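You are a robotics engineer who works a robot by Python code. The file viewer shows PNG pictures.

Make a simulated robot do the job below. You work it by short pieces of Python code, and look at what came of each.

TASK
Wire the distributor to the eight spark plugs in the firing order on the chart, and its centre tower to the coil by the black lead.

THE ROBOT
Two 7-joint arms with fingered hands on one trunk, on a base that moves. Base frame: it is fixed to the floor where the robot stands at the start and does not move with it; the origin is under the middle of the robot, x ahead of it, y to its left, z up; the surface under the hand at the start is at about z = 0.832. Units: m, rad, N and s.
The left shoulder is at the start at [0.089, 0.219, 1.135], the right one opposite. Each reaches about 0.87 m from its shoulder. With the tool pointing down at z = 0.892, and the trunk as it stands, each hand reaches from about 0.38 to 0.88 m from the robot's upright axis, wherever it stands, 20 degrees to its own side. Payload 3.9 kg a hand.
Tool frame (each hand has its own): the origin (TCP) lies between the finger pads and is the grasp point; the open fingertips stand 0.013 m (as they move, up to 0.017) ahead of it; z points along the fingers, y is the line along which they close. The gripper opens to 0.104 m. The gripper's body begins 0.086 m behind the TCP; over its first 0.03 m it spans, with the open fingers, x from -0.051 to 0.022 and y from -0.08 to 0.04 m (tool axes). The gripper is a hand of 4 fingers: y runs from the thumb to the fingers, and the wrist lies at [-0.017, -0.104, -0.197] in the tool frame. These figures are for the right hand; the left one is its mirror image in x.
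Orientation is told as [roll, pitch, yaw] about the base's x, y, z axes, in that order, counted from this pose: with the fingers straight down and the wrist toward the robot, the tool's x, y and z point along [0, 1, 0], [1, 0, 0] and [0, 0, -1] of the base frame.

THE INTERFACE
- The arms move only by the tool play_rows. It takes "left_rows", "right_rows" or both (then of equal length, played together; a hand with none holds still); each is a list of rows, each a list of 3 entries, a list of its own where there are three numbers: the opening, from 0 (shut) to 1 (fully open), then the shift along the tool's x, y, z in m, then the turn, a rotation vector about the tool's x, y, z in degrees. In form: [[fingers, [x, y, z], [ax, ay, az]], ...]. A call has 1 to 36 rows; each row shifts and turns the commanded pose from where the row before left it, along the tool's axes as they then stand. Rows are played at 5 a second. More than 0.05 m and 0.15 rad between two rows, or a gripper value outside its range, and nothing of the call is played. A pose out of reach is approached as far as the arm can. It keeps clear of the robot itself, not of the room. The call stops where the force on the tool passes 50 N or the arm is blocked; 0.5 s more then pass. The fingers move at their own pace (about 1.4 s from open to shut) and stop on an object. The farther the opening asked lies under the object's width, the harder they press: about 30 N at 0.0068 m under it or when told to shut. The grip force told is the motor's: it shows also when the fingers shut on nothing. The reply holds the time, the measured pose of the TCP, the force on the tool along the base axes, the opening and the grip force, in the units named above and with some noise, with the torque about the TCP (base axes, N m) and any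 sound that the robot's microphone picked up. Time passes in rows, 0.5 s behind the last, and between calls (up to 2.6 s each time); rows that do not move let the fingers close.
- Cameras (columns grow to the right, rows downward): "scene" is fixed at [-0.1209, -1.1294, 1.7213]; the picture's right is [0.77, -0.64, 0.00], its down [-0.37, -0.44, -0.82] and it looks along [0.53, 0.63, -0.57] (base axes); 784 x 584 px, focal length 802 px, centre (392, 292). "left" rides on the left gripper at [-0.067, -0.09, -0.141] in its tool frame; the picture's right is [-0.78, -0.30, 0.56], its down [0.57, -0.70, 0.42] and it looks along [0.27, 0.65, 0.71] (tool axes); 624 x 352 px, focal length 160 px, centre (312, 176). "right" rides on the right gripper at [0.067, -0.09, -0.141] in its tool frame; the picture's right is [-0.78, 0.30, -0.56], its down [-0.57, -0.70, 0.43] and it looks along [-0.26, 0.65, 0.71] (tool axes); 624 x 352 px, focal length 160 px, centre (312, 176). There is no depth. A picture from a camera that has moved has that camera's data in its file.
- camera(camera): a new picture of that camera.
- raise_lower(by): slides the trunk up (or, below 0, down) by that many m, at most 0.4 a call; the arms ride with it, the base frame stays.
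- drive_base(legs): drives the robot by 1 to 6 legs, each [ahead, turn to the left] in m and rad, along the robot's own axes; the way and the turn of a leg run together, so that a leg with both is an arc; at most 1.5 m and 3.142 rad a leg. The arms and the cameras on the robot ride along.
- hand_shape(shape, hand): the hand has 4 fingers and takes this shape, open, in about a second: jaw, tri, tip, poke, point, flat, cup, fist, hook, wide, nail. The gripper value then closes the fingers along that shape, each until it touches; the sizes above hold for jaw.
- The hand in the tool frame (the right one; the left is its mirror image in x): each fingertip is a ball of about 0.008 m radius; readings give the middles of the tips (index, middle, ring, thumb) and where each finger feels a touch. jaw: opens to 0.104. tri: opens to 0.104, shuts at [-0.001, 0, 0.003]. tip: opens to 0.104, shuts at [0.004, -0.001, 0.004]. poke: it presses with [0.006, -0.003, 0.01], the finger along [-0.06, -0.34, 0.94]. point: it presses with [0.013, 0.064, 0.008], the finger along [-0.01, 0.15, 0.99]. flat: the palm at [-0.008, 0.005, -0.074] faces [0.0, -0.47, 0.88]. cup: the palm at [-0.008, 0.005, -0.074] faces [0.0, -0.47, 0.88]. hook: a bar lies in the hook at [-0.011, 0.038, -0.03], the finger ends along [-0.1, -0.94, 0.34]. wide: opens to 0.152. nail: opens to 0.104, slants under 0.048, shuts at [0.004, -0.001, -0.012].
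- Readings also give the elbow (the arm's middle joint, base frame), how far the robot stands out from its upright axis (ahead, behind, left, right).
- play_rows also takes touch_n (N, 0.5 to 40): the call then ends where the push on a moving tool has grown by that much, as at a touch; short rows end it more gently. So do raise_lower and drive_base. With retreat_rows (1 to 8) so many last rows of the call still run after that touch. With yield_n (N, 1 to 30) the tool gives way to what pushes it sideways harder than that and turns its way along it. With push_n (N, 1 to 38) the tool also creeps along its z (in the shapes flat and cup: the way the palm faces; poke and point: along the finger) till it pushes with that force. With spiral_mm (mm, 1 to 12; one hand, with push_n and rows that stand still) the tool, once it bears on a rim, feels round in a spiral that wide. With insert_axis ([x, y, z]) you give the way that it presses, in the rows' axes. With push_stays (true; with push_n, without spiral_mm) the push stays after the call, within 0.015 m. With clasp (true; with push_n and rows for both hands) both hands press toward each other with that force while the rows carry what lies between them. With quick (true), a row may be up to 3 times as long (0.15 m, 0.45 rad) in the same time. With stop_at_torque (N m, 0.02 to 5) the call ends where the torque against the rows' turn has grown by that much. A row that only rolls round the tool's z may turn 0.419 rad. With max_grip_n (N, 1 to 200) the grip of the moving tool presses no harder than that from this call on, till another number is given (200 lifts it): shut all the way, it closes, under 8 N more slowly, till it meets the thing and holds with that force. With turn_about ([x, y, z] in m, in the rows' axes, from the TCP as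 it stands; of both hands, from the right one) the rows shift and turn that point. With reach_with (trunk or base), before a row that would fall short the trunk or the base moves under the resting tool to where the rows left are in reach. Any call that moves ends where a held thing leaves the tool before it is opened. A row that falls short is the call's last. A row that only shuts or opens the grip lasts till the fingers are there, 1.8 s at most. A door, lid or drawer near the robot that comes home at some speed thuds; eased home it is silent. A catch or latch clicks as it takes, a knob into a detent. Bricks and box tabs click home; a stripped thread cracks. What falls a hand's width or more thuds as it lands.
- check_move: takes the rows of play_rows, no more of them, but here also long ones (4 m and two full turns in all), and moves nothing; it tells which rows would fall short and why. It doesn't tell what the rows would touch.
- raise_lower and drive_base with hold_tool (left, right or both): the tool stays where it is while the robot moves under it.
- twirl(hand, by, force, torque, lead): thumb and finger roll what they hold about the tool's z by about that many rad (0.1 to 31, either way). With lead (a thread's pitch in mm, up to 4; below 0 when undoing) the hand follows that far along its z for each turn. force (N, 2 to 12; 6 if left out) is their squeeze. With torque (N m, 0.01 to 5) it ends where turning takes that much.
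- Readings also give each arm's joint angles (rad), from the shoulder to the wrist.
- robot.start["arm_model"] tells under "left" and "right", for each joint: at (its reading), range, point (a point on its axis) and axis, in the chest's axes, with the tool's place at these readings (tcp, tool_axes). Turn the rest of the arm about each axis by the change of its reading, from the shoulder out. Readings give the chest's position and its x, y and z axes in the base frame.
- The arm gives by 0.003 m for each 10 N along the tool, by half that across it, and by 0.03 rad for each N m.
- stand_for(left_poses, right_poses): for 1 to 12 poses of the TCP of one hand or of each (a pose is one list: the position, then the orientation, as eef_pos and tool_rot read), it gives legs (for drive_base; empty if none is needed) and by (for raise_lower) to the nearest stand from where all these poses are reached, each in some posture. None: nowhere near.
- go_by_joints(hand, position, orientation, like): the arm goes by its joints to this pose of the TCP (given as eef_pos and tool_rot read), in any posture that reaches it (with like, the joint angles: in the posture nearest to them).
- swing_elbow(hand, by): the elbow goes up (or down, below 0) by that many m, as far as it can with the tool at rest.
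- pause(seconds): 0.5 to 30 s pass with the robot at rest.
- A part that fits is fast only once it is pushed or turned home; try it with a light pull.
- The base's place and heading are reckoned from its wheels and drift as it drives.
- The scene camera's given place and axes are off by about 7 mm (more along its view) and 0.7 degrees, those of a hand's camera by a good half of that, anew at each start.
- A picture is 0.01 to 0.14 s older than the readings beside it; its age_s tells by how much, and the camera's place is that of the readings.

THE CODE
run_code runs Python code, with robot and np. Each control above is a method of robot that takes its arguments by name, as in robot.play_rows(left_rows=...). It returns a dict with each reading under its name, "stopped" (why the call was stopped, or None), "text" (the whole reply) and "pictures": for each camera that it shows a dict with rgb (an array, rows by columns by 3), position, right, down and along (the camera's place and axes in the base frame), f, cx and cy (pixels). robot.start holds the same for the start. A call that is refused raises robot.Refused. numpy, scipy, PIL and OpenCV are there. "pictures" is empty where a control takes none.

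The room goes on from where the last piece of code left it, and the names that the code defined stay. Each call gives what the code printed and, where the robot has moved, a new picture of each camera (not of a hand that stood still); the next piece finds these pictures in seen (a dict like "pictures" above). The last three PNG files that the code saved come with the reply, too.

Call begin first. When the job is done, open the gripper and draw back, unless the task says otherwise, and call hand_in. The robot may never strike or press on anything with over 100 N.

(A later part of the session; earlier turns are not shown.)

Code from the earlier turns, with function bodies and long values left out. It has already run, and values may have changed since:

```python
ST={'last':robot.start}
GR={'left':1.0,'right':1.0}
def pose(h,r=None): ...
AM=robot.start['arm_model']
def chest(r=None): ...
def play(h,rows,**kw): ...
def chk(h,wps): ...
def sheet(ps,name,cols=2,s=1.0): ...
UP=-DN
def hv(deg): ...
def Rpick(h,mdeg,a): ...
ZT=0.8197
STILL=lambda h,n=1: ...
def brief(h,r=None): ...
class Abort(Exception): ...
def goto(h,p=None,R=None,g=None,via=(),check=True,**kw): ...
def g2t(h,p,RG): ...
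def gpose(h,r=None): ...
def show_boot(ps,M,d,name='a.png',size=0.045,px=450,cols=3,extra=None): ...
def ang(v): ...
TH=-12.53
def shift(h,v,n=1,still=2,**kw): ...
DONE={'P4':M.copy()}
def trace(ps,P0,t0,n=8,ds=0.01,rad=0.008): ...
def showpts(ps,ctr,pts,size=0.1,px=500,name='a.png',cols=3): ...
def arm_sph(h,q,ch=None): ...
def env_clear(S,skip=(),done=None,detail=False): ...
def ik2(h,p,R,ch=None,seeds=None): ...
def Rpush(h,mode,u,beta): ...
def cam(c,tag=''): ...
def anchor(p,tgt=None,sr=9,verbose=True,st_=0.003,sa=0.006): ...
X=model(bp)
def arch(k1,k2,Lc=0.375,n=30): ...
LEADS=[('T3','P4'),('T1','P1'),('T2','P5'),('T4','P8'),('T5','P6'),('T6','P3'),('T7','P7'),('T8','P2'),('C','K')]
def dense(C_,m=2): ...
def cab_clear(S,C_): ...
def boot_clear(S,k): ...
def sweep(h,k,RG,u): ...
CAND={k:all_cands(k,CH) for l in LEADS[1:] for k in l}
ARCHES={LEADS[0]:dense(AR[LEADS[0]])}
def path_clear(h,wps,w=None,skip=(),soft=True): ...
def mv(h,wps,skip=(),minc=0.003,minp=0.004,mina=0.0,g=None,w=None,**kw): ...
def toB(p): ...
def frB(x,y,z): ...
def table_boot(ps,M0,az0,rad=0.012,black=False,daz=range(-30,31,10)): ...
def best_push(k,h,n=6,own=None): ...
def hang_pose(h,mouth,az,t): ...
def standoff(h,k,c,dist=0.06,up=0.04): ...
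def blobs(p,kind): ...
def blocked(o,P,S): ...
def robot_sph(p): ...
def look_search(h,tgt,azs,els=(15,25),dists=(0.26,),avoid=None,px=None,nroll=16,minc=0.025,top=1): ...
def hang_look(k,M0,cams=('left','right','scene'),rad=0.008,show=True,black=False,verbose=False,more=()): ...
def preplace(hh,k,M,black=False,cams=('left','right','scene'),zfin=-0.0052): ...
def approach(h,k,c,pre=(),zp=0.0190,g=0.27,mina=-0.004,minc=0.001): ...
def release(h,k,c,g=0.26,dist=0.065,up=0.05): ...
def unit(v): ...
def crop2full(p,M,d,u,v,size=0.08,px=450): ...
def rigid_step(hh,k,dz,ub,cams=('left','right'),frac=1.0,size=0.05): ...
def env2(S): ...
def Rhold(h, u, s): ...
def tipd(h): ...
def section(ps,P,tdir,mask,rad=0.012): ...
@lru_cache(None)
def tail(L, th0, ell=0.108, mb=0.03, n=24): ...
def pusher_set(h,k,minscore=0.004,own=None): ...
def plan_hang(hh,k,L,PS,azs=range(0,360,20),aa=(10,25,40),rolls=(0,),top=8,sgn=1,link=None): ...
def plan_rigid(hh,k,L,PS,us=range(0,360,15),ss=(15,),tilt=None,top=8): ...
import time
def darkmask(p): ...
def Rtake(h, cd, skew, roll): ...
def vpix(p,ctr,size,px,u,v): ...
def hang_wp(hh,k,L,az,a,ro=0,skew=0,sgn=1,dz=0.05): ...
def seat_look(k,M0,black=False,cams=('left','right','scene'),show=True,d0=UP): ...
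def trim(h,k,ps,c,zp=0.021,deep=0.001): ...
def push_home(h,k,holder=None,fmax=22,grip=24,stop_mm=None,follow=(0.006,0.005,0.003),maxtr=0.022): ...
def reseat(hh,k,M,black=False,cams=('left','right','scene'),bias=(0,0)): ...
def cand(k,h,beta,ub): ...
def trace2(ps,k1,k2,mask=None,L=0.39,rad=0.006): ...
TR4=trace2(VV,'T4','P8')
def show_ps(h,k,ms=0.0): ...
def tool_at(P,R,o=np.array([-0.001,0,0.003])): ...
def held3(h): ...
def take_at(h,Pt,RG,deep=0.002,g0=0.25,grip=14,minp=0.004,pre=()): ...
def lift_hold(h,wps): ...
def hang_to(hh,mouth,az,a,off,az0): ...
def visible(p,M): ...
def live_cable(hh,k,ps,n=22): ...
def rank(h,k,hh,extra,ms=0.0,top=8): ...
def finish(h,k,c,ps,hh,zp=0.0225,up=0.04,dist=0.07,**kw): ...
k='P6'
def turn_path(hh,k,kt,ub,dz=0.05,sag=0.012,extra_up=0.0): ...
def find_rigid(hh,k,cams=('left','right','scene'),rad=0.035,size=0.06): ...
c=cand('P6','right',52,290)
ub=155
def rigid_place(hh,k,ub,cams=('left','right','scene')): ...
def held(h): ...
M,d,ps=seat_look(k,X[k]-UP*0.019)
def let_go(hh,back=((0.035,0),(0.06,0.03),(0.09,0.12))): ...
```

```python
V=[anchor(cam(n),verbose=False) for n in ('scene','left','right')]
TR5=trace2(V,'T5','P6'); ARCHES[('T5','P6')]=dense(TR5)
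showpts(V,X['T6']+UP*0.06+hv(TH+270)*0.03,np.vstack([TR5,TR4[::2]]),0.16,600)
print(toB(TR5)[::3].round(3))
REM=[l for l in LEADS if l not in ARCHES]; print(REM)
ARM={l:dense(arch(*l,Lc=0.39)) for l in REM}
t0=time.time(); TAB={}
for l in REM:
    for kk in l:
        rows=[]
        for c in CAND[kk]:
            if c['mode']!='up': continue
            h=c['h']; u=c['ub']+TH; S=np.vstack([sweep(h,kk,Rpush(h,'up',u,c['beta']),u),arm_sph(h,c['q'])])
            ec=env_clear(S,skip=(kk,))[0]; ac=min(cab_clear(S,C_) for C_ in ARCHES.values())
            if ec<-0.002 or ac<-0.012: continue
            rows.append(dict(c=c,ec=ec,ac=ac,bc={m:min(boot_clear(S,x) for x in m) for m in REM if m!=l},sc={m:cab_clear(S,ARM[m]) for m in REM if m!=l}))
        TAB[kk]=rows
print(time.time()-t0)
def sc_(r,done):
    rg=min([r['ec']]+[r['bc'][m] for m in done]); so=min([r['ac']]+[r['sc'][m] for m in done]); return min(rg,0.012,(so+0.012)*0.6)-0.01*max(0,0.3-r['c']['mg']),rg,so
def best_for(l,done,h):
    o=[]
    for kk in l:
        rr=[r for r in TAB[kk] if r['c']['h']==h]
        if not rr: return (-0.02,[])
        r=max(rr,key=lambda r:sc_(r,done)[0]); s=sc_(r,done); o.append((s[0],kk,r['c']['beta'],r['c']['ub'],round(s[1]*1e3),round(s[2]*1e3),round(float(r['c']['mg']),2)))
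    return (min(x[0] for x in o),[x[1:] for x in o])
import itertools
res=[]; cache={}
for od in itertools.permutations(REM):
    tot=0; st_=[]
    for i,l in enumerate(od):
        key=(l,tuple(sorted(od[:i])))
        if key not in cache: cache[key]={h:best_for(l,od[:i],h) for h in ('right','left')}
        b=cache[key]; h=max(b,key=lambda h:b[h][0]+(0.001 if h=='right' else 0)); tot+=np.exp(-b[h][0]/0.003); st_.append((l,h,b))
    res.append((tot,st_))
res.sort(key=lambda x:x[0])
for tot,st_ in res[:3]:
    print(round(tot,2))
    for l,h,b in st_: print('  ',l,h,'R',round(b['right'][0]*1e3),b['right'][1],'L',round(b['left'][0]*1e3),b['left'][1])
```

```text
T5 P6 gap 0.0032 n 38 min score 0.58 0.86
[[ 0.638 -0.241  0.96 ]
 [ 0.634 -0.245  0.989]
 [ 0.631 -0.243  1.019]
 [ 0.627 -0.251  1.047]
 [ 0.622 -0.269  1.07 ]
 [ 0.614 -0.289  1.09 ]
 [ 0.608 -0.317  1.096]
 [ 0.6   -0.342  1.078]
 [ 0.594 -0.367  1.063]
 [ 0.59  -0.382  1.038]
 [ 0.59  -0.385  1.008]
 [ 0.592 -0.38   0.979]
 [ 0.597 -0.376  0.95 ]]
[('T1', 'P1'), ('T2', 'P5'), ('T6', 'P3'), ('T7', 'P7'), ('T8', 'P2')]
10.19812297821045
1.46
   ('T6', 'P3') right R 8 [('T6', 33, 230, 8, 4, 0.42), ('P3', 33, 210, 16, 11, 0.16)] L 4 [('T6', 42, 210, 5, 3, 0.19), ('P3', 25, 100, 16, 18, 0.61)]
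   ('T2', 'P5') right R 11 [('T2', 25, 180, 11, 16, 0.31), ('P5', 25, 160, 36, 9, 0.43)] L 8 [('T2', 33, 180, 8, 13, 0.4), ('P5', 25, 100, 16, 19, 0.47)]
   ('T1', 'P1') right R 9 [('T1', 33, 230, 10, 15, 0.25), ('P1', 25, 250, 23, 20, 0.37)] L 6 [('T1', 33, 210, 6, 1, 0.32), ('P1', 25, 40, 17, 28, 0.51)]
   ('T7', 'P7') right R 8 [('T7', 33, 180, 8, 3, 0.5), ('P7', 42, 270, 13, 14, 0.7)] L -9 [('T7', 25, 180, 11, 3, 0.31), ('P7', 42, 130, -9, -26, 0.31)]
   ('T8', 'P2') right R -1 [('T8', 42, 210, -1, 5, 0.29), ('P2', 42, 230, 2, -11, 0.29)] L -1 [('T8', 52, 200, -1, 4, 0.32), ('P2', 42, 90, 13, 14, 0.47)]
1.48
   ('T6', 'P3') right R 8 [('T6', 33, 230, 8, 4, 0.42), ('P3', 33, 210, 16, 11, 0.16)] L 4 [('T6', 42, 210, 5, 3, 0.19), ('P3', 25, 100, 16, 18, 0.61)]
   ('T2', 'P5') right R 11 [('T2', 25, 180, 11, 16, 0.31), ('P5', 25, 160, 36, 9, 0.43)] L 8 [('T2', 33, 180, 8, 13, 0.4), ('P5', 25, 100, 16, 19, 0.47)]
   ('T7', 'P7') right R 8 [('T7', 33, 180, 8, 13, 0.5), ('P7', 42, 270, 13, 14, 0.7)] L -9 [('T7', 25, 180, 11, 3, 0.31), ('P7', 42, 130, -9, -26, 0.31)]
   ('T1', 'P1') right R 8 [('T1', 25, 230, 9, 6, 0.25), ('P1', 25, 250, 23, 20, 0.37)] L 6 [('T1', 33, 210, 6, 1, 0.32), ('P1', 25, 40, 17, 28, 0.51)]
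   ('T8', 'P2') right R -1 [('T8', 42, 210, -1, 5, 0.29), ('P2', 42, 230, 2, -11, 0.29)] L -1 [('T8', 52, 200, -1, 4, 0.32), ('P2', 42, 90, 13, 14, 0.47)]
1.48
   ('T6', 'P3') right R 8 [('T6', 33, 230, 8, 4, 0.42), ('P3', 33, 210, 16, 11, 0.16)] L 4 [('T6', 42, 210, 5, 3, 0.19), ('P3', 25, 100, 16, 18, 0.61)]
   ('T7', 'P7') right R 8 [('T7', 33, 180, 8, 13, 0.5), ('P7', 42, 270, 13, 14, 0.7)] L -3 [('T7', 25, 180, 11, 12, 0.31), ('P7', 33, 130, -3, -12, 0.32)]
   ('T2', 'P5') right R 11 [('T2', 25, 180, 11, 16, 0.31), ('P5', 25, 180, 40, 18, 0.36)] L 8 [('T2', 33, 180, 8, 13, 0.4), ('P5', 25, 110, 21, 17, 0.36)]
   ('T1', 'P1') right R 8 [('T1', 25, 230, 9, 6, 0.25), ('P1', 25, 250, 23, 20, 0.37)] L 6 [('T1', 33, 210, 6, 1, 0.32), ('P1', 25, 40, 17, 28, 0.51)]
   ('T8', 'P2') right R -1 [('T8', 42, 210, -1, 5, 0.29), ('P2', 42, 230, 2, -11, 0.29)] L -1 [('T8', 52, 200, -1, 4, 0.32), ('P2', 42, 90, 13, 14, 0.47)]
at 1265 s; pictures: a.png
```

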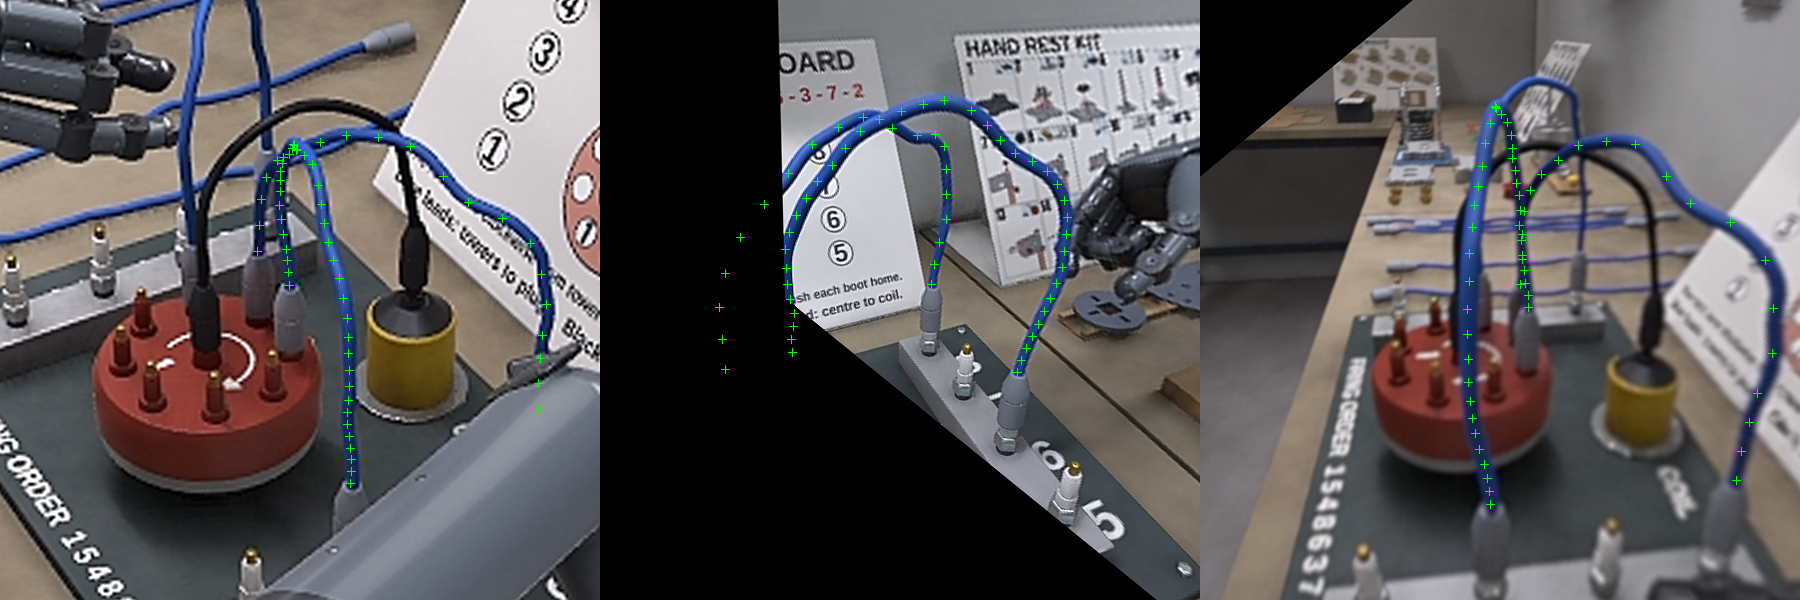

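```python
for hh,h in (('left','right'),('right','left')):
    print('=== holder',hh)
    PSa=pusher_set(h,'T6',0.002); a1=plan_hang(hh,'T6',0.28,PSa,azs=range(90,300,15),aa=(10,20,35),rolls=(0,),skew=18,sgn=1,top=5)
    PSb=pusher_set(h,'P3',0.0); print([(x[1]['beta'],x[1]['ub'],round(x[3]*1e3),round(x[4]*1e3),round(float(x[1]['mg']),2)) for x in PSb])
    a2=plan_rigid(hh,'P3',0.102,PSb,us=range(0,360,15),ss=(15,35),top=6)
```

```text
=== holder left
9.5 az240 a10 ro0 mg0.63 env208 ar116 tail-ar9 | push 33,230 mg0.42 ar4 env8 pair73 tail14 q[1.6, 0.7, -1.1, 1.9, 1.4, -1.1, 1.5]
9.5 az225 a20 ro0 mg0.65 env203 ar116 tail-ar14 | push 33,230 mg0.42 ar4 env8 pair62 tail17 q[1.4, 0.8, -0.9, 1.9, 1.7, -1.1, 1.1]
9.5 az240 a20 ro0 mg0.62 env195 ar114 tail-ar8 | push 33,230 mg0.42 ar4 env8 pair81 tail17 q[1.5, 0.8, -1.0, 1.9, 1.5, -1.1, 1.4]
9.5 az195 a35 ro0 mg0.45 env134 ar116 tail-ar19 | push 33,230 mg0.42 ar4 env8 pair54 tail18 q[1.3, 0.6, -0.7, 1.4, 2.1, -1.6, 0.4]
9.5 az210 a35 ro0 mg0.65 env166 ar114 tail-ar16 | push 33,230 mg0.42 ar4 env8 pair61 tail19 q[1.3, 0.6, -0.6, 1.6, 2.0, -1.4, 0.7]
[(25, 210, 14, 21, 0.14), (25, 220, -1, 14, 0.24), (25, 230, -9, 0, 0.32), (33, 210, 11, 16, 0.16), (33, 220, -2, 9, 0.23), (42, 210, 11, 11, 0.16), (42, 220, -6, 5, 0.23), (52, 210, 12, 8, 0.16)]
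7.0 u105 s35 mg0.28 env99 ar24 | push 52,210 mg0.16 ar12 env8 pair18 q[1.4, 0.9, -1.8, 0.7, -0.0, 1.7, 0.1]
=== holder right
4.6 az90 a10 ro0 mg0.42 env168 ar109 tail-ar9 | push 42,210 mg0.19 ar3 env5 pair54 tail29 q[1.3, 0.6, -0.8, 1.9, 1.0, -1.6, 1.8]
4.6 az105 a10 ro0 mg0.50 env192 ar120 tail-ar14 | push 42,210 mg0.19 ar3 env5 pair77 tail29 q[1.4, 0.8, -0.9, 2.0, 1.2, -1.4, 1.6]
4.6 az120 a10 ro0 mg0.45 env208 ar137 tail-ar18 | push 42,210 mg0.19 ar3 env5 pair59 tail28 q[1.4, 0.9, -0.9, 2.1, 1.4, -1.3, 1.3]
4.6 az90 a20 ro0 mg0.48 env168 ar121 tail-ar8 | push 42,210 mg0.19 ar3 env5 pair75 tail28 q[1.6, 1.0, -1.2, 2.0, 1.2, -1.1, 2.0]
4.6 az105 a20 ro0 mg0.45 env185 ar130 tail-ar12 | push 42,210 mg0.19 ar3 env5 pair87 tail28 q[1.5, 1.1, -1.1, 2.1, 1.4, -1.0, 1.6]
[(25, 50, -11, 1, 0.93), (25, 60, -8, 6, 0.83), (25, 70, -1, 5, 0.74), (25, 80, 5, 7, 0.68), (25, 90, 10, 12, 0.64), (25, 100, 18, 16, 0.61), (25, 110, 25, 21, 0.61), (25, 120, 21, 25, 0.62), (25, 130, 8, 24, 0.5), (25, 140, -4, 24, 0.38), (33, 60, -4, 2, 0.92), (33, 70, 1, 3, 0.81), (33, 80, 6, 7, 0.72), (33, 90, 13, 13, 0.66), (33, 100, 21, 17, 0.62), (33, 110, 26, 21, 0.6), (33, 120, 31, 23, 0.6), (33, 130, 32, 24, 0.63), (33, 140, 19, 23, 0.53), (33, 150, 6, 16, 0.46), (33, 160, -7, 10, 0.39), (42, 70, 1, 2, 0.89), (42, 80, 9, 8, 0.77), (42, 90, 16, 13, 0.68), (42, 100, 22, 17, 0.63), (42, 110, 27, 20, 0.6), (42, 120, 31, 20, 0.59), (42, 130, 34, 21, 0.62), (42, 140, 38, 20, 0.63), (42, 150, 33, 11, 0.5), (42, 160, 19, 4, 0.4), (52, 70, 3, 2, 1.01), (52, 80, 11, 9, 0.85), (52, 90, 18, 13, 0.73), (52, 100, 23, 18, 0.66), (52, 110, 27, 18, 0.62), (52, 120, 31, 16, 0.6), (52, 130, 34, 16, 0.61), (52, 140, 37, 17, 0.56), (52, 150, 41, 8, 0.47)]
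11.7 u195 s15 mg0.92 env40 ar21 | push 52,90 mg0.73 ar18 env13 pair21 q[1.0, 0.6, -1.4, 1.6, -0.9, -0.3, 0.9]
10.3 u195 s35 mg0.78 env95 ar12 | push 52,80 mg0.85 ar11 env9 pair29 q[1.2, 0.7, -1.4, 1.7, 0.2, -0.4, 0.2]
8.3 u180 s15 mg0.86 env74 ar35 | push 52,80 mg0.85 ar11 env9 pair14 q[1.2, 0.5, -1.5, 1.7, -0.6, -0.8, 0.7]
6.9 u180 s35 mg0.77 env99 ar26 | push 52,80 mg0.85 ar11 env9 pair11 q[1.2, 0.6, -1.4, 1.7, 0.0, -0.8, 0.4]
3.5 u165 s15 mg0.79 env84 ar36 | push 52,70 mg1.01 ar3 env2 pair7 q[1.2, 0.4, -1.6, 1.6, -0.4, -1.2, 0.7]
3.5 u165 s35 mg0.83 env102 ar30 | push 52,70 mg1.01 ar3 env2 pair5 q[1.2, 0.4, -1.4, 1.7, 0.0, -1.1, 0.5]
at 1265 s; pictures: none, as the robot has not moved
```

```python
PSb=pusher_set('right','P3',0.002)
for L in (0.09,0.12):
    print('rigid',L); a2=plan_rigid('left','P3',L,PSb,us=range(60,150,10),ss=(0,15,30),top=4)
    print('free',L); a3=plan_hang('left','P3',L,PSb,azs=range(0,360,15),aa=(20,40,60,80),rolls=(-25,0,25),skew=10,sgn=-1,link=('T6',0.39-L-0.04),top=4)
    print('free other side',L); a4=plan_hang('left','P3',L,PSb,azs=range(0,360,15),aa=(40,60,80),rolls=(-25,0,25),skew=-15,sgn=1,link=('T6',0.39-L-0.04),top=4)
```

```text
rigid 0.09
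7.0 u110 s15 mg0.26 env89 ar29 | push 52,210 mg0.16 ar12 env8 pair17 q[1.0, 0.8, -1.1, 0.7, -0.3, 1.7, -0.0]
6.3 u110 s30 mg0.35 env89 ar27 | push 52,210 mg0.16 ar12 env8 pair12 q[1.1, 0.9, -1.3, 0.8, -0.3, 1.7, 0.2]
4.8 u120 s0 mg0.41 env89 ar32 | push 52,210 mg0.16 ar12 env8 pair9 q[0.7, 0.8, -0.8, 0.9, -0.3, 1.6, -0.1]
2.4 u120 s15 mg0.56 env89 ar32 | push 52,210 mg0.16 ar12 env8 pair4 q[0.9, 0.9, -1.1, 1.0, -0.2, 1.5, 0.0]
free 0.09
7.4 az120 a40 ro25 mg0.24 env102 ar11 tail-ar57 | push 42,210 mg0.16 ar11 env11 pair21 tail8 q[1.8, 0.7, -1.9, 1.4, 1.7, -1.8, 1.6]
7.1 az120 a40 ro0 mg0.25 env99 ar16 tail-ar57 | push 52,210 mg0.16 ar12 env8 pair23 tail11 q[1.7, 0.8, -1.9, 1.8, 1.2, -1.8, 1.9]
7.1 az315 a80 ro-25 mg0.27 env96 ar17 tail-ar46 | push 52,210 mg0.16 ar12 env8 pair20 tail18 q[1.1, 0.8, -1.5, 0.7, 0.0, 1.7, -0.0]
7.0 az135 a20 ro25 mg0.26 env80 ar22 tail-ar59 | push 52,210 mg0.16 ar12 env8 pair16 tail1 q[1.4, 1.0, -1.4, 1.7, 1.5, -1.8, 2.0]
free other side 0.09
7.1 az240 a80 ro25 mg0.65 env85 ar14 tail-ar55 | push 52,210 mg0.16 ar12 env8 pair25 tail18 q[0.4, 0.9, -0.3, 1.9, 1.5, -0.7, 0.9]
7.1 az210 a60 ro25 mg0.84 env89 ar12 tail-ar57 | push 52,210 mg0.16 ar12 env8 pair19 tail16 q[0.6, 0.9, -0.4, 1.7, 1.8, -1.1, 0.2]
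6.0 az270 a80 ro0 mg0.61 env84 ar9 tail-ar54 | push 52,210 mg0.16 ar12 env8 pair26 tail18 q[0.4, 1.0, -0.4, 1.9, 1.4, -0.7, 1.1]
4.7 az315 a80 ro-25 mg0.49 env90 ar15 tail-ar46 | push 52,210 mg0.16 ar12 env8 pair9 tail18 q[0.3, 0.8, -0.4, 2.0, 0.7, -0.8, 1.7]
rigid 0.12
7.0 u110 s15 mg0.32 env116 ar23 | push 52,210 mg0.16 ar12 env8 pair13 q[1.1, 0.9, -1.4, 0.8, -0.0, 1.7, -0.0]
6.3 u110 s30 mg0.38 env116 ar23 | push 52,210 mg0.16 ar12 env8 pair12 q[1.2, 0.9, -1.4, 0.9, -0.2, 1.6, 0.2]
free 0.12
11.3 az330 a20 ro25 mg0.76 env79 ar19 tail-ar29 | push 33,210 mg0.16 ar11 env16 pair39 tail16 q[1.3, 0.6, -1.1, 1.1, 1.5, -1.3, -1.1]
11.2 az345 a20 ro0 mg0.69 env73 ar21 tail-ar16 | push 33,210 mg0.16 ar11 env16 pair33 tail18 q[1.3, 0.6, -0.8, 0.8, 1.8, -1.3, -1.3]
11.1 az330 a20 ro0 mg0.32 env48 ar22 tail-ar29 | push 33,210 mg0.16 ar11 env16 pair25 tail16 q[1.4, 0.3, -0.7, 0.4, 1.7, -1.5, -1.7]
10.6 az345 a20 ro25 mg0.78 env72 ar16 tail-ar16 | push 42,210 mg0.16 ar11 env11 pair48 tail18 q[1.3, 0.6, -1.1, 1.1, 1.4, -1.2, -0.8]
free other side 0.12
7.1 az240 a80 ro25 mg0.61 env110 ar13 tail-ar48 | push 52,210 mg0.16 ar12 env8 pair22 tail19 q[0.4, 1.0, -0.4, 1.9, 1.6, -0.7, 1.0]
7.0 az195 a60 ro25 mg0.67 env113 ar12 tail-ar58 | push 52,210 mg0.16 ar12 env8 pair16 tail17 q[0.8, 0.9, -0.4, 1.5, 2.0, -1.3, -0.0]
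6.6 az165 a40 ro25 mg0.40 env112 ar30 tail-ar60 | push 52,210 mg0.16 ar12 env8 pair12 tail10 q[0.8, 0.9, -0.5, 1.4, 2.1, -1.6, -0.6]
6.4 az315 a80 ro-25 mg0.46 env113 ar10 tail-ar42 | push 52,210 mg0.16 ar12 env8 pair15 tail20 q[0.3, 0.8, -0.3, 2.1, 0.7, -0.9, 1.8]
at 1265 s; pictures: none, as the robot has not moved
```

```python
ch0=chest(); print(ch0[0],AM['right'].keys()); 
for h,kk,b,ub_ in (('right','P3',52,210),('right','P3',33,210),('left','T6',42,210),('right','T6',33,230)):
    c=cand(kk,h,b,ub_); u=ub_+TH; RG=Rpush(h,'up',u,b); row=[]
    for dz in (-0.12,-0.06,0,0.06,0.12):
        ch=(ch0[0]+UP*dz,ch0[1]); o=[]
        for P_ in (X[kk]+UP*0.01,X[kk]+hv(u)*0.06+UP*0.045):
            mg,q=ik2(h,*g2t(h,P_,RG),ch,[c['q']]); o.append(round(float(mg),2))
        row.append((dz,o))
    print(h,kk,b,ub_,c['q'].round(2),row)
```

```text
[-0.0134 -0.2229  1.2327] dict_keys(['at', 'range', 'point', 'axis', 'slides', 'tcp', 'tool_axes', 'P', 'A', 'q0', 'lo', 'hi', 'R'])
right P3 52 210 [ 0.61 -0.24 -0.92  1.08 -0.56 -1.43  2.74] [(-0.12, [0.15, 0.14]), (-0.06, [0.16, 0.17]), (0, [0.15, 0.19]), (0.06, [0.13, 0.2]), (0.12, [-0.0, 0.19])]
right P3 33 210 [ 0.9  -0.25 -0.97  0.96 -0.1  -1.67  2.6 ] [(-0.12, [0.11, -0.02]), (-0.06, [0.17, 0.06]), (0, [0.16, 0.15]), (0.06, [0.13, 0.19]), (0.12, [0.07, 0.19])]
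left T6 42 210 [ 1.69 -0.11 -1.88  0.97  1.67 -1.82 -2.37] [(-0.12, [0.11, 0.08]), (-0.06, [0.15, 0.13]), (0, [0.17, 0.16]), (0.06, [0.14, 0.17]), (0.12, [-0.01, 0.08])]
right T6 33 230 [ 0.3   0.21 -0.69  1.92 -0.25 -1.59  1.87] [(-0.12, [0.11, 0.05]), (-0.06, [0.26, 0.15]), (0, [0.42, 0.32]), (0.06, [0.57, 0.44]), (0.12, [0.58, 0.56])]
at 1265 s; pictures: none, as the robot has not moved
```

```python
for h,kk,b,ub_ in (('right','P3',52,210),('right','P3',42,210),('left','T6',42,210),('left','T6',33,210)):
    c=cand(kk,h,b,ub_); u=ub_+TH; RG=Rpush(h,'up',u,b); pn,Rn=pose(h)
    w=[(pn+UP*0.05+hv(TH+200)*0.1,Rn),standoff(h,kk,c,0.17,0.1),standoff(h,kk,c,0.06,0.045),g2t(h,X[kk]+UP*0.022,RG),g2t(h,X[kk]-UP*0.002,RG)]
    print(h,kk,b,ub_,chk(h,w).split('\n')[0][:260]); print('   ',path_clear(h,w,w=0.028,skip=(kk,)))
```

```text
right P3 52 210 right hand would fall short: row 2, 3, 4, 5 (row 2: the arm would meet the other arm; short by 0.045 m and 0.192 rad; another posture of the arm reaches the last pose; with reach_with the robot looks for a place from which the rows are in reach)
    (0.0053, 'cap', -0.0316, -0.02, 0.0112, 'T3')
right P3 42 210 right hand would fall short: row 2, 3, 4, 5 (row 2: the arm would meet the other arm; short by 0.066 m and 0.279 rad; another posture of the arm reaches the last pose; with reach_with the robot looks for a place from which the rows are in reach)
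    (0.0089, 'P2', -0.0442, -0.01, 0.0104, 'T3')
left T6 42 210 left hand would fall short: row 2, 3 (row 2: the arm would meet the robot's body; short by 0.033 m and 0.419 rad; another posture of the arm reaches the last pose; with reach_with the robot looks for a place from which the rows are in reach)
    (-0.001, 'T7', 0.0521, 0.05, 0.0021, 'T5')
left T6 33 210 left hand would fall short: row 2 (row 2: the arm would meet the robot's body; short by 0.02 m and 0.244 rad; another posture of the arm reaches the last pose; with reach_with the robot looks for a place from which the rows are in reach)
    (0.0038, 'T7', 0.0541, 0.05, -0.0123, 'T5')
at 1265 s; pictures: scene
```

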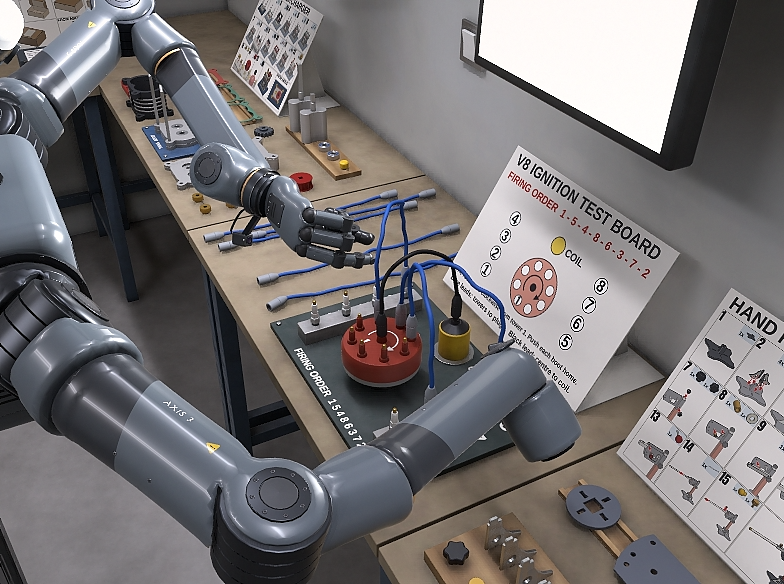

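```python
PSa=pusher_set('right','T6',0.004)
for L in (0.36,0.34): a1=plan_hang('left','T6',L,PSa,azs=range(165,250,15),aa=(10,25,40),rolls=(0,),skew=15,sgn=1,top=4)
PSb=pusher_set('left','P3',0.006)
print('rigid'); a2=plan_rigid('right','P3',0.11,PSb,us=range(165,230,10),ss=(0,15,30),top=6)
print('free'); a3=plan_hang('right','P3',0.11,PSb,azs=range(0,360,15),aa=(20,40,60,80),rolls=(-25,0,25),skew=15,sgn=-1,link=('T6',0.24),top=5)
```

```text
9.5 az195 a10 ro0 mg0.55 env223 ar211 tail-ar12 | push 33,230 mg0.42 ar4 env8 pair117 tail22 q[1.6, 0.8, -0.8, 1.6, 2.0, -1.5, 0.4]
9.5 az210 a10 ro0 mg0.67 env217 ar208 tail-ar10 | push 33,230 mg0.42 ar4 env8 pair117 tail22 q[1.7, 0.8, -0.8, 1.7, 1.9, -1.3, 0.7]
9.5 az225 a10 ro0 mg0.73 env208 ar203 tail-ar8 | push 33,230 mg0.42 ar4 env8 pair126 tail23 q[1.7, 0.8, -1.0, 1.7, 1.7, -1.3, 1.0]
9.5 az195 a25 ro0 mg0.43 env162 ar205 tail-ar10 | push 33,230 mg0.42 ar4 env8 pair131 tail22 q[1.6, 0.6, -0.7, 1.4, 2.1, -1.6, 0.4]
9.5 az180 a10 ro0 mg0.44 env202 ar193 tail-ar15 | push 33,230 mg0.42 ar4 env8 pair97 tail20 q[1.6, 0.7, -0.7, 1.6, 2.1, -1.6, 0.1]
9.5 az195 a10 ro0 mg0.59 env228 ar191 tail-ar14 | push 33,230 mg0.42 ar4 env8 pair95 tail20 q[1.6, 0.8, -0.8, 1.7, 2.0, -1.4, 0.4]
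9.5 az210 a10 ro0 mg0.70 env221 ar188 tail-ar12 | push 33,230 mg0.42 ar4 env8 pair96 tail21 q[1.6, 0.8, -0.9, 1.8, 1.8, -1.3, 0.7]
9.5 az225 a10 ro0 mg0.72 env212 ar185 tail-ar9 | push 33,230 mg0.42 ar4 env8 pair106 tail22 q[1.7, 0.8, -1.0, 1.8, 1.7, -1.2, 1.0]
rigid
11.2 u195 s15 mg0.89 env46 ar18 | push 52,90 mg0.73 ar18 env13 pair20 q[1.0, 0.6, -1.3, 1.6, -0.7, -0.3, 0.6]
10.5 u195 s30 mg0.80 env90 ar12 | push 52,90 mg0.73 ar18 env13 pair18 q[1.2, 0.7, -1.5, 1.7, -0.1, -0.4, 0.5]
10.2 u185 s0 mg0.95 env34 ar29 | push 52,80 mg0.85 ar11 env9 pair24 q[1.1, 0.5, -1.5, 1.5, -1.0, -0.8, 0.9]
10.2 u185 s15 mg0.85 env66 ar27 | push 52,80 mg0.85 ar11 env9 pair20 q[1.0, 0.6, -1.4, 1.7, -0.6, -0.6, 0.6]
10.2 u185 s30 mg0.77 env101 ar21 | push 52,80 mg0.85 ar11 env9 pair18 q[1.3, 0.6, -1.5, 1.7, -0.1, -0.6, 0.6]
8.5 u205 s15 mg0.96 env38 ar7 | push 52,80 mg0.85 ar11 env9 pair40 q[0.8, 0.6, -1.0, 1.5, -0.9, 0.0, 0.7]
free
13.7 az315 a20 ro0 mg0.90 env71 ar23 tail-ar40 | push 42,90 mg0.68 ar16 env13 pair64 tail18 q[1.5, 0.5, -1.4, 1.3, 1.0, -0.9, 0.8]
13.7 az330 a20 ro0 mg0.80 env66 ar27 tail-ar29 | push 33,90 mg0.66 ar13 env13 pair54 tail16 q[1.4, 0.4, -1.3, 1.1, 1.2, -0.8, 0.3]
13.7 az345 a20 ro0 mg0.62 env61 ar27 tail-ar15 | push 33,90 mg0.66 ar13 env13 pair55 tail14 q[1.5, 0.2, -1.3, 0.8, 1.6, -0.8, -0.3]
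13.2 az300 a20 ro-25 mg0.54 env68 ar19 tail-ar48 | push 33,90 mg0.66 ar13 env13 pair53 tail19 q[1.6, 0.1, -1.5, 0.8, 1.4, -1.3, 0.8]
9.7 az345 a20 ro25 mg0.73 env63 ar13 tail-ar15 | push 25,90 mg0.64 ar10 env12 pair50 tail11 q[1.2, 0.3, -0.9, 1.0, 1.7, -0.7, -0.7]
at 1265 s; pictures: none, as the robot has not moved
```

```python
h='left'
mv(h,[(pose(h)[0]+UP*0.06+hv(TH+120)*0.08,pose(h)[1]),g2t(h,frB(0.52,0.10,1.05),Rpick(h,185+TH,0)),g2t(h,frB(0.53,0.09,0.93),Rpick(h,190+TH,0))],step=0.03); brief(h)
ps=[anchor(cam(n),verbose=False) for n in ('scene','left')]
Ma,da=table_boot(ps,frB(0.494,0.051,0),188,rad=0.008,daz=range(-10,11,10))
Mc,dc=table_boot(ps,frB(0.5055,0.143,0),168,rad=0.008,daz=range(-10,11,10))
sheet(show_boot(ps,Ma,da,None,size=0.06)+show_boot(ps,Mc,dc,None,size=0.06),'a.png',4)
```

```text
left p=[0.5411, -0.0244, 0.9344] rpy=[  0.3  -0.1 -78.6] F=[-0.07, -0.43, -0.39] w=0.0303 gf=0.0 q=[1.3, 1.64, -1.86, 1.7, -0.54, 0.71, 1.61] 
boot [0.495  0.0511 0.8295] -171.23390021343502 [1.19, 1.33]
boot [0.5064 0.1437 0.8295] 168.16681191089444 [1.14, 1.31]
at 1271 s; pictures: scene, left, a.png
```

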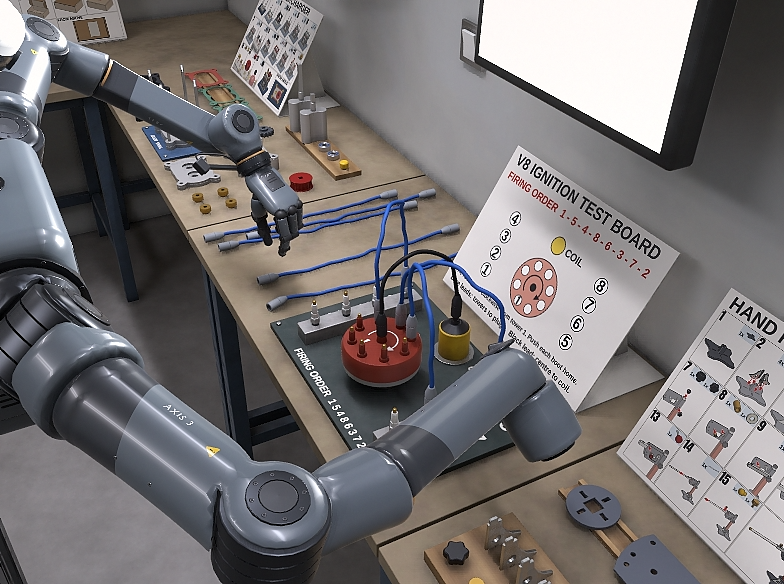

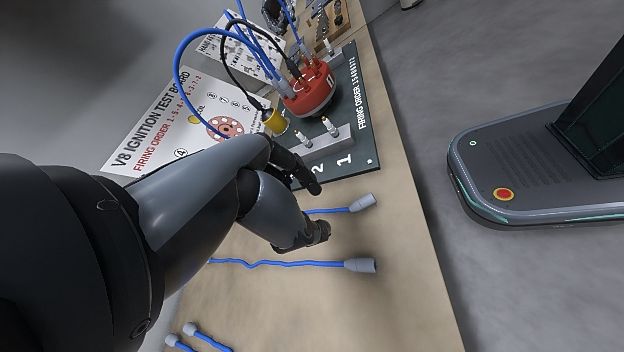

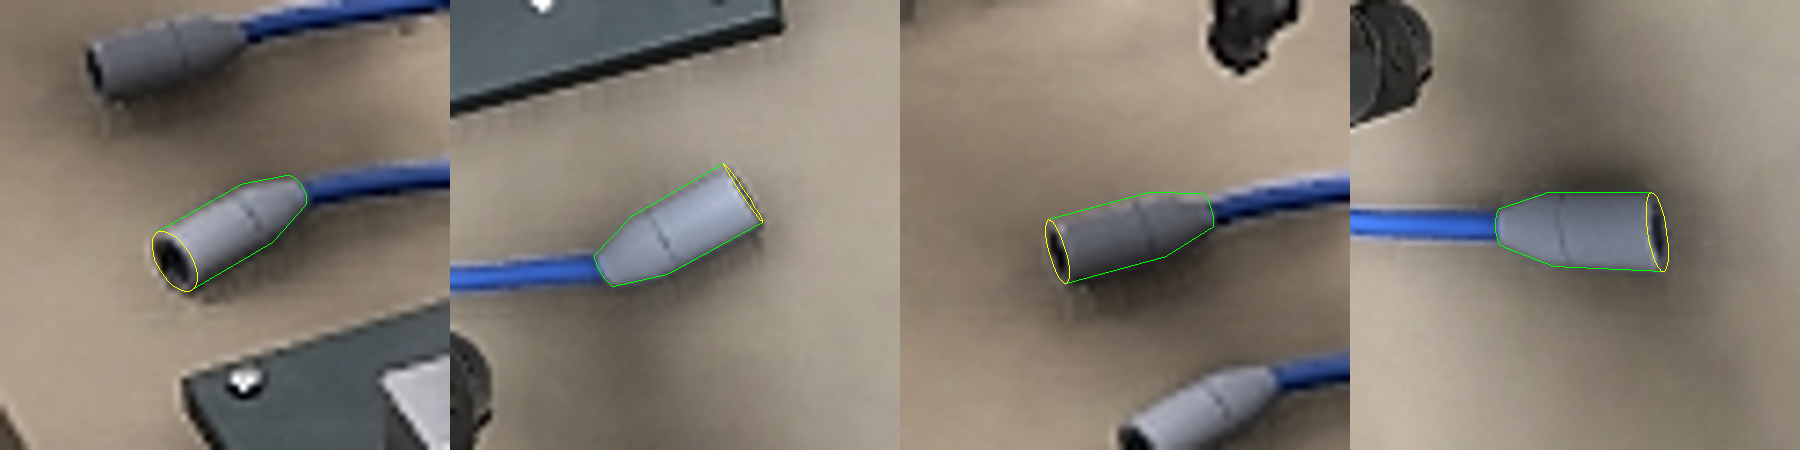

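```python
def slide_out(h,M,d,xj,yj=None,az=180,let=True):
    RGp=Rpick(h,ang(-d),0); Pg=M+d*0.014; Pg[2]=ZT+0.0098
    mv(h,[g2t(h,Pg+UP*0.07,RGp),g2t(h,Pg+UP*0.022,RGp)],g=0.28,exact=True,step=0.02)
    r=goto(h,*g2t(h,Pg-UP*0.002,RGp),step=0.003,touch_n=3.5,quiet=True); z0=gpose(h)[0][2]; print('pinch z',z0-ZT)
    if z0-ZT>0.0125: raise Abort('high')
    GR[h]=0.0; r=play(h,STILL(h,4),max_grip_n=12); print(r[h+'_grip_width'],r.get(h+'_touch'))
    if not 0.009<r[h+'_grip_width']<0.018: raise Abort('width')
    yj=toB(M+d*0.042)[1] if yj is None else yj; P1=frB(xj,yj,z0+0.003)+hv(az+TH)*0.028; P0=gpose(h)[0]+UP*0.003; R1=Rpick(h,az+TH,0)
    r=goto(h,*g2t(h,P1,R1),via=[g2t(h,P0,RGp)],step=0.008,astep=0.04,touch_n=5,quiet=True); print(r[h+'_grip_width'],r.get(h+'_touch'))
    if r['stopped'] or r[h+'_grip_width']<0.009: raise Abort('slide')
    if let:
        shift(h,-UP*0.008,2,1); GR[h]=0.3; play(h,STILL(h,3)); shift(h,UP*0.05,5,2)
    return frB(xj,yj,ZT+0.005)
Jx=slide_out('left',Ma,da,0.392,0.066)
mv(h,[g2t(h,frB(0.46,0.066,0.91),Rpick(h,180+TH,10))],step=0.02)
ps=[anchor(cam(n),verbose=False) for n in ('scene','left')]
TH_,s_=trace(ps,frB(0.455,0.066,ZT+0.004),-hv(TH),n=6,rad=0.012); print(toB(TH_).round(3),s_)
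showpts(ps,Jx+hv(TH)*0.03,TH_,0.09,600)
```

```text
left p=[0.5113, -0.0524, 0.8328] rpy=[  0.1   0.2 -67.4] F=[-0.1, 0.8, 1.0] w=0.0303 gf=0.1 q=[1.07, 1.52, -1.84, 1.77, -0.49, 0.32, 1.63] STOP:stopped in row 10 (left hand): the force on the tool changed by as much as was asked; the commanded pose now l {'left_touch': [None, None, None, [-0.0039, -0.0264, 0.0132]]}
pinch z 0.009599229774081786
0.0126 [[-0.0065, 0.0088, 0.0051], None, None, [-0.0012, -0.0083, 0.0013]]
0.0094 [[-0.0058, 0.0082, 0.0046], None, None, [-0.0007, -0.008, 0.0027]]
[[0.455 0.066 0.824]
 [0.447 0.061 0.822]
 [0.437 0.062 0.822]
 [0.427 0.062 0.821]
 [0.417 0.062 0.821]
 [0.407 0.063 0.821]
 [0.398 0.063 0.819]] [0.89, 0.9, 0.98, 0.99, 0.99, 0.98]
at 1292 s; pictures: scene, left, a.png
```

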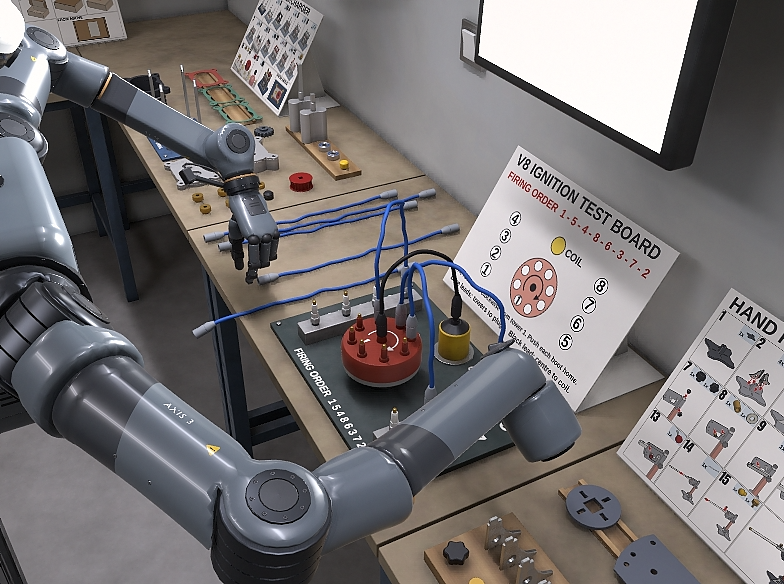

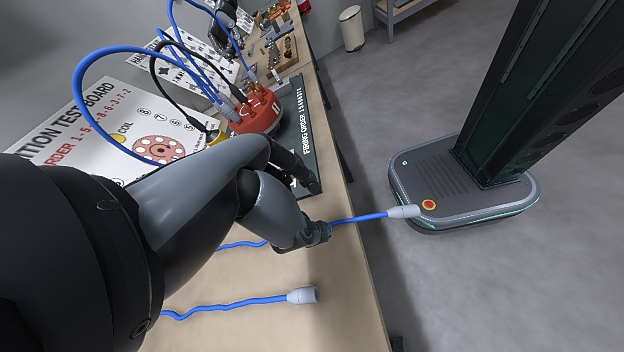

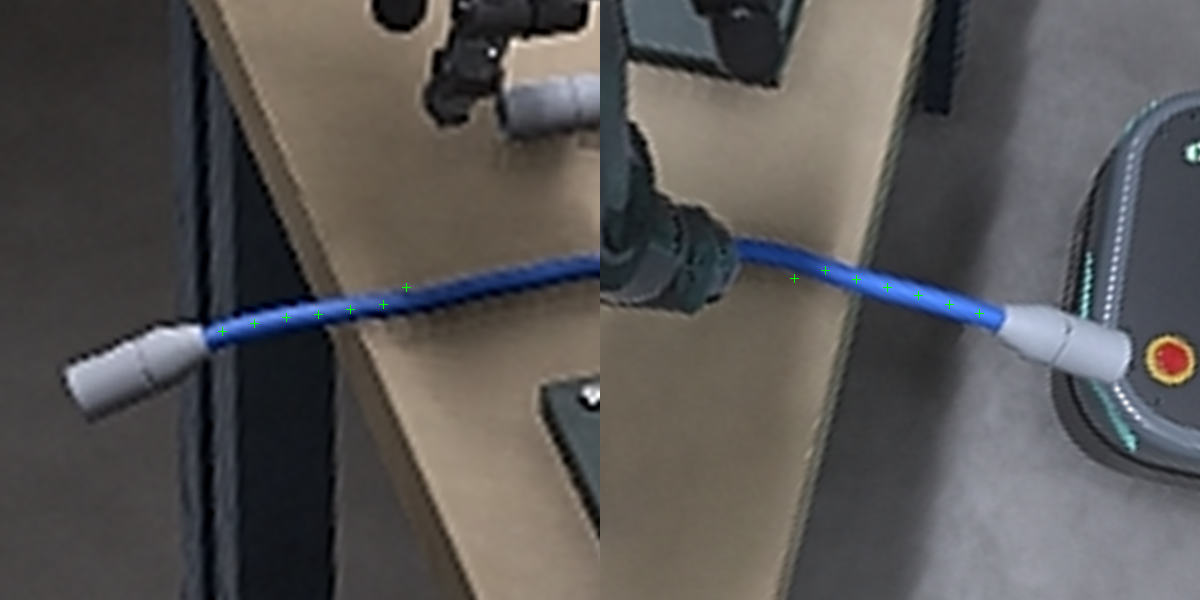

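```python
def take_at(h,Pt,RG,deep=0.002,g0=0.25,grip=14,minp=0.004,pre=()):
    z=RG[:,2]
    mv(h,list(pre)+[g2t(h,Pt-z*0.05,RG),g2t(h,Pt-z*0.018,RG)],g=g0,exact=True,step=0.015,minp=minp,minc=0.001)
    mv(h,[g2t(h,Pt+z*deep,RG)],step=0.004,exact=True,minp=minp,minc=-0.002)
    a0=cam(h); print('err mm',((gpose(h)[0]-Pt-z*deep)*1000).round(1),ST['last'].get(h+'_touch'),ST['last'].get(h+'_mean force'))
    GR[h]=0.0; r=play(h,STILL(h,4),max_grip_n=grip); print('tipd',tipd(h),r[h+'_fingertips'][0],r[h+'_fingertips'][3],r.get(h+'_touch'))
    shift(h,UP*0.012,3,4); print('tipd',tipd(h))
    g_=gpose(h)[0]; sheet(showpts([a0],Pt,[Pt],0.05,500,None)+showpts([cam(h),cam('scene')],g_,[g_],0.05,500,None),'a.png',3); held(h)
Pt=frB(0.418,0.0622,0.8218)
take_at('left',Pt,Rpick('left',179+TH,5),deep=0.003)
```

```text
err mm [-1.6  2.2 -0.7] None [0.35, 0.14, -0.27]
tipd 0.0167 [-0.0063, 0.0065, 0.005] [-0.0004, -0.009, 0.0031] None
tipd 0.0155
tips [[-0.0071, 0.0053, 0.0048], [0.0103, -0.0016, -0.0576], [0.0299, -0.0036, -0.0651], [-0.0007, -0.0088, 0.0041]]
Traceback (most recent call last):
  File "code208", line 10, in <module>
    take_at('left',Pt,Rpick('left',179+TH,5),deep=0.003)
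    ~~~~~~~^^^^^^^^^^^^^^^^^^^^^^^^^^^^^^^^^^^^^^^^^^^^^
  File "code208", line 8, in take_at
    g_=gpose(h)[0]; sheet(showpts([a0],Pt,[Pt],0.05,500,None)+showpts([cam(h),cam('scene')],g_,[g_],0.05,500,None),'a.png',3); held(h)
                                                                                                                               ~~~~^^^
  File "code199", line 2, in held
    if not 0.0162<tipd(h)<0.022: print('tips',ST['last'][h+'_fingertips']); raise Abort('cable lost?')
                                                                            ^^^^^^^^^^^^^^^^^^^^^^^^^^
Abort: cable lost?
at 1304 s; pictures: scene, left, a.png
```

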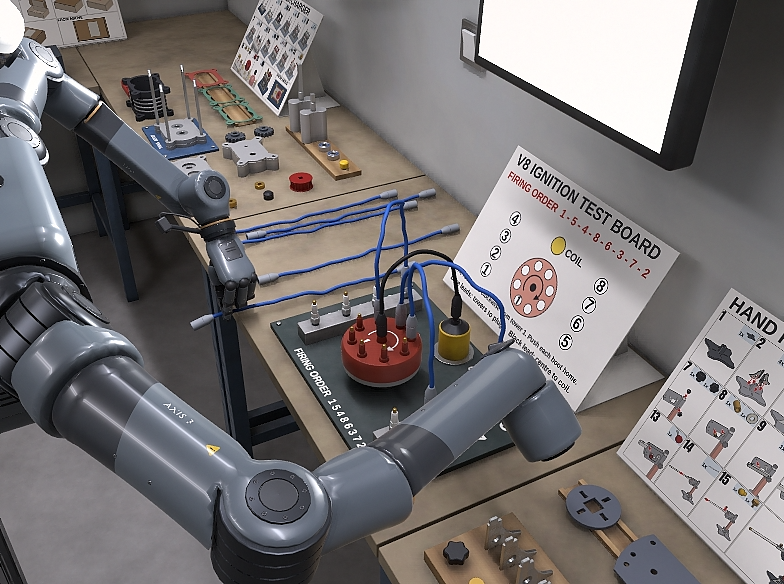

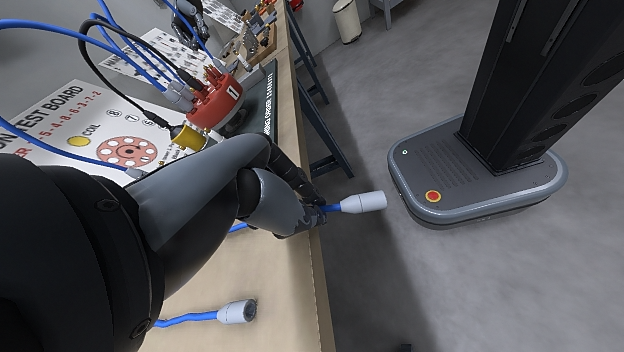

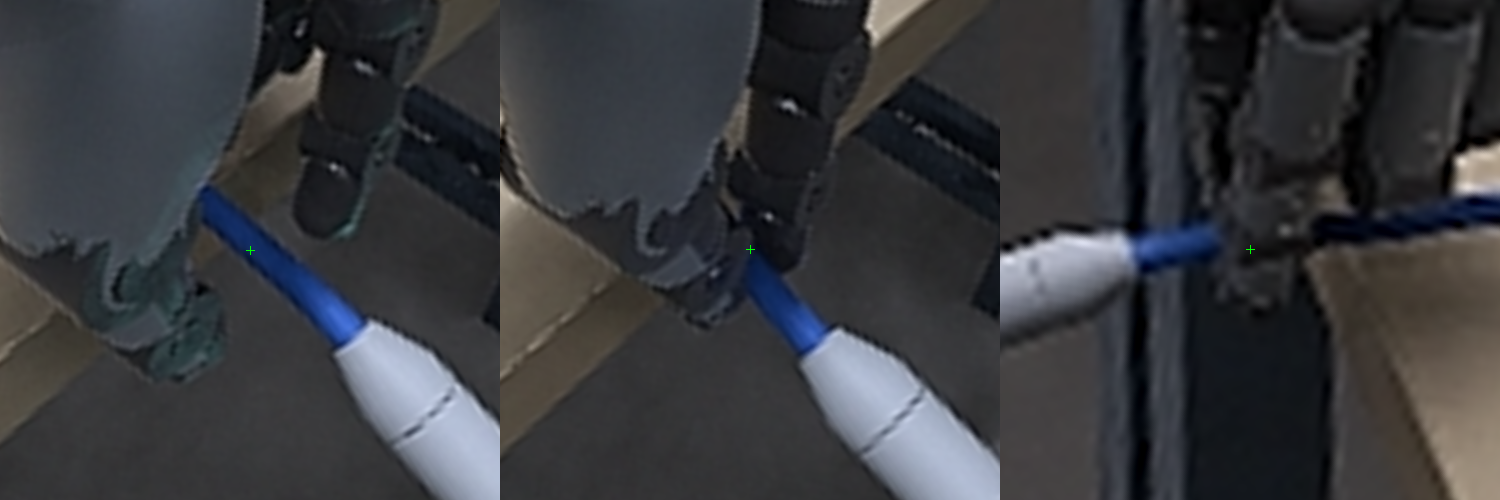

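```python
import inspect
r=robot.pause(seconds=1.0)
print(r['text'][:1500])
```

```text
t: 1304.5
left_eef_pos: [0.4222, -0.0269, 0.8345]
left_tool_rot: [-0.091, 0.021, -1.567]
left_force: [-0.2, -0.4, 0.3]
left_mean force: [0.27, 0.15, -0.3]
left_ft_torque: [0.0, -0.01, 0.02]
left_grip_width: 0.0003
left_finger_force: 14.1
left_shape: tip
left_fingertips: [[-0.0071, 0.0053, 0.0048], [0.0103, -0.0016, -0.0576], [0.0299, -0.0036, -0.0651], [-0.0007, -0.0088, 0.0041]]
left_joint angles: [0.874, 1.618, -1.674, 1.829, -0.642, 0.642, 1.429]
left_elbow: [0.2502, 0.2335, 1.2527]
right_eef_pos: [0.5147, -0.5825, 0.9628]
right_tool_rot: [0.891, 0.188, -0.019]
right_force: [1.6, 0.3, -0.6]
right_mean force: [-0.03, 0.0, -0.05]
right_ft_torque: [-0.01, 0.02, -0.03]
right_grip_width: 0.0287
right_finger_force: 0.1
right_shape: tip
right_fingertips: [[0.0095, 0.0197, 0.004], [-0.0109, -0.0041, -0.0461], [-0.0292, -0.0066, -0.0544], [0.0002, -0.0217, 0.002]]
right_joint angles: [0.63, 1.271, -0.723, 1.6, 2.128, -0.836, 0.262]
right_elbow: [0.088, -0.7338, 1.1715]
trunk travel left (down, up): [-0.679, 0.261]
robot x, y, heading: [-0.0148, -0.2205, -0.208]
stands out: [0.656, 0.24, 0.569, 0.546]
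chest position: [-0.0128, -0.2233, 1.2288]
chest axes: [[0.9781, -0.2083, -0.0002], [0.2083, 0.9781, 0.0], [0.0002, 0.0, 1.0]]
at 1305 s; pictures: scene
```

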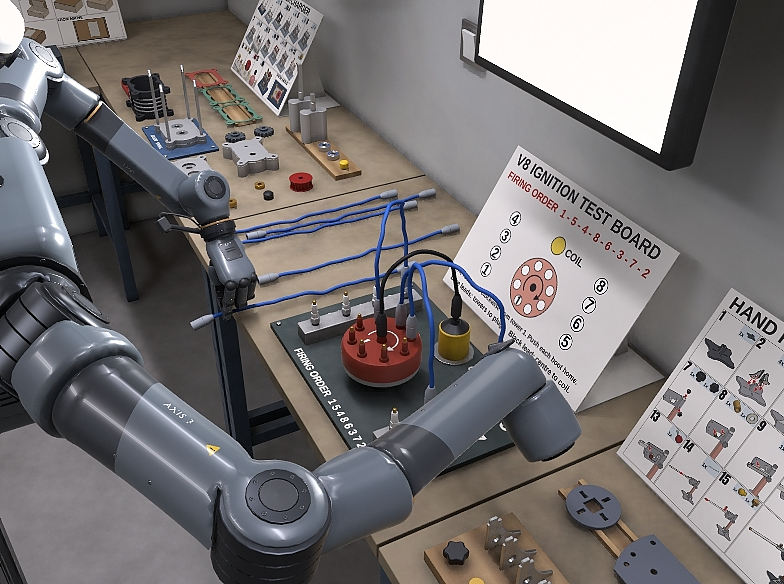

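```python
g_=gpose('left')[0]; print(g_, toB(g_), gpose('left')[1])
sheet(showpts([cam('left'),cam('scene')],g_,[g_],0.05,700,None),'a.png',2)
```

```text
[ 0.4179 -0.0261  0.8314] [0.415  0.0627 0.8314] [[ 0.9687 -0.2309 -0.091 ]
 [-0.23   -0.973   0.0206]
 [-0.0932  0.001  -0.9956]]
at 1305 s; pictures: a.png
```

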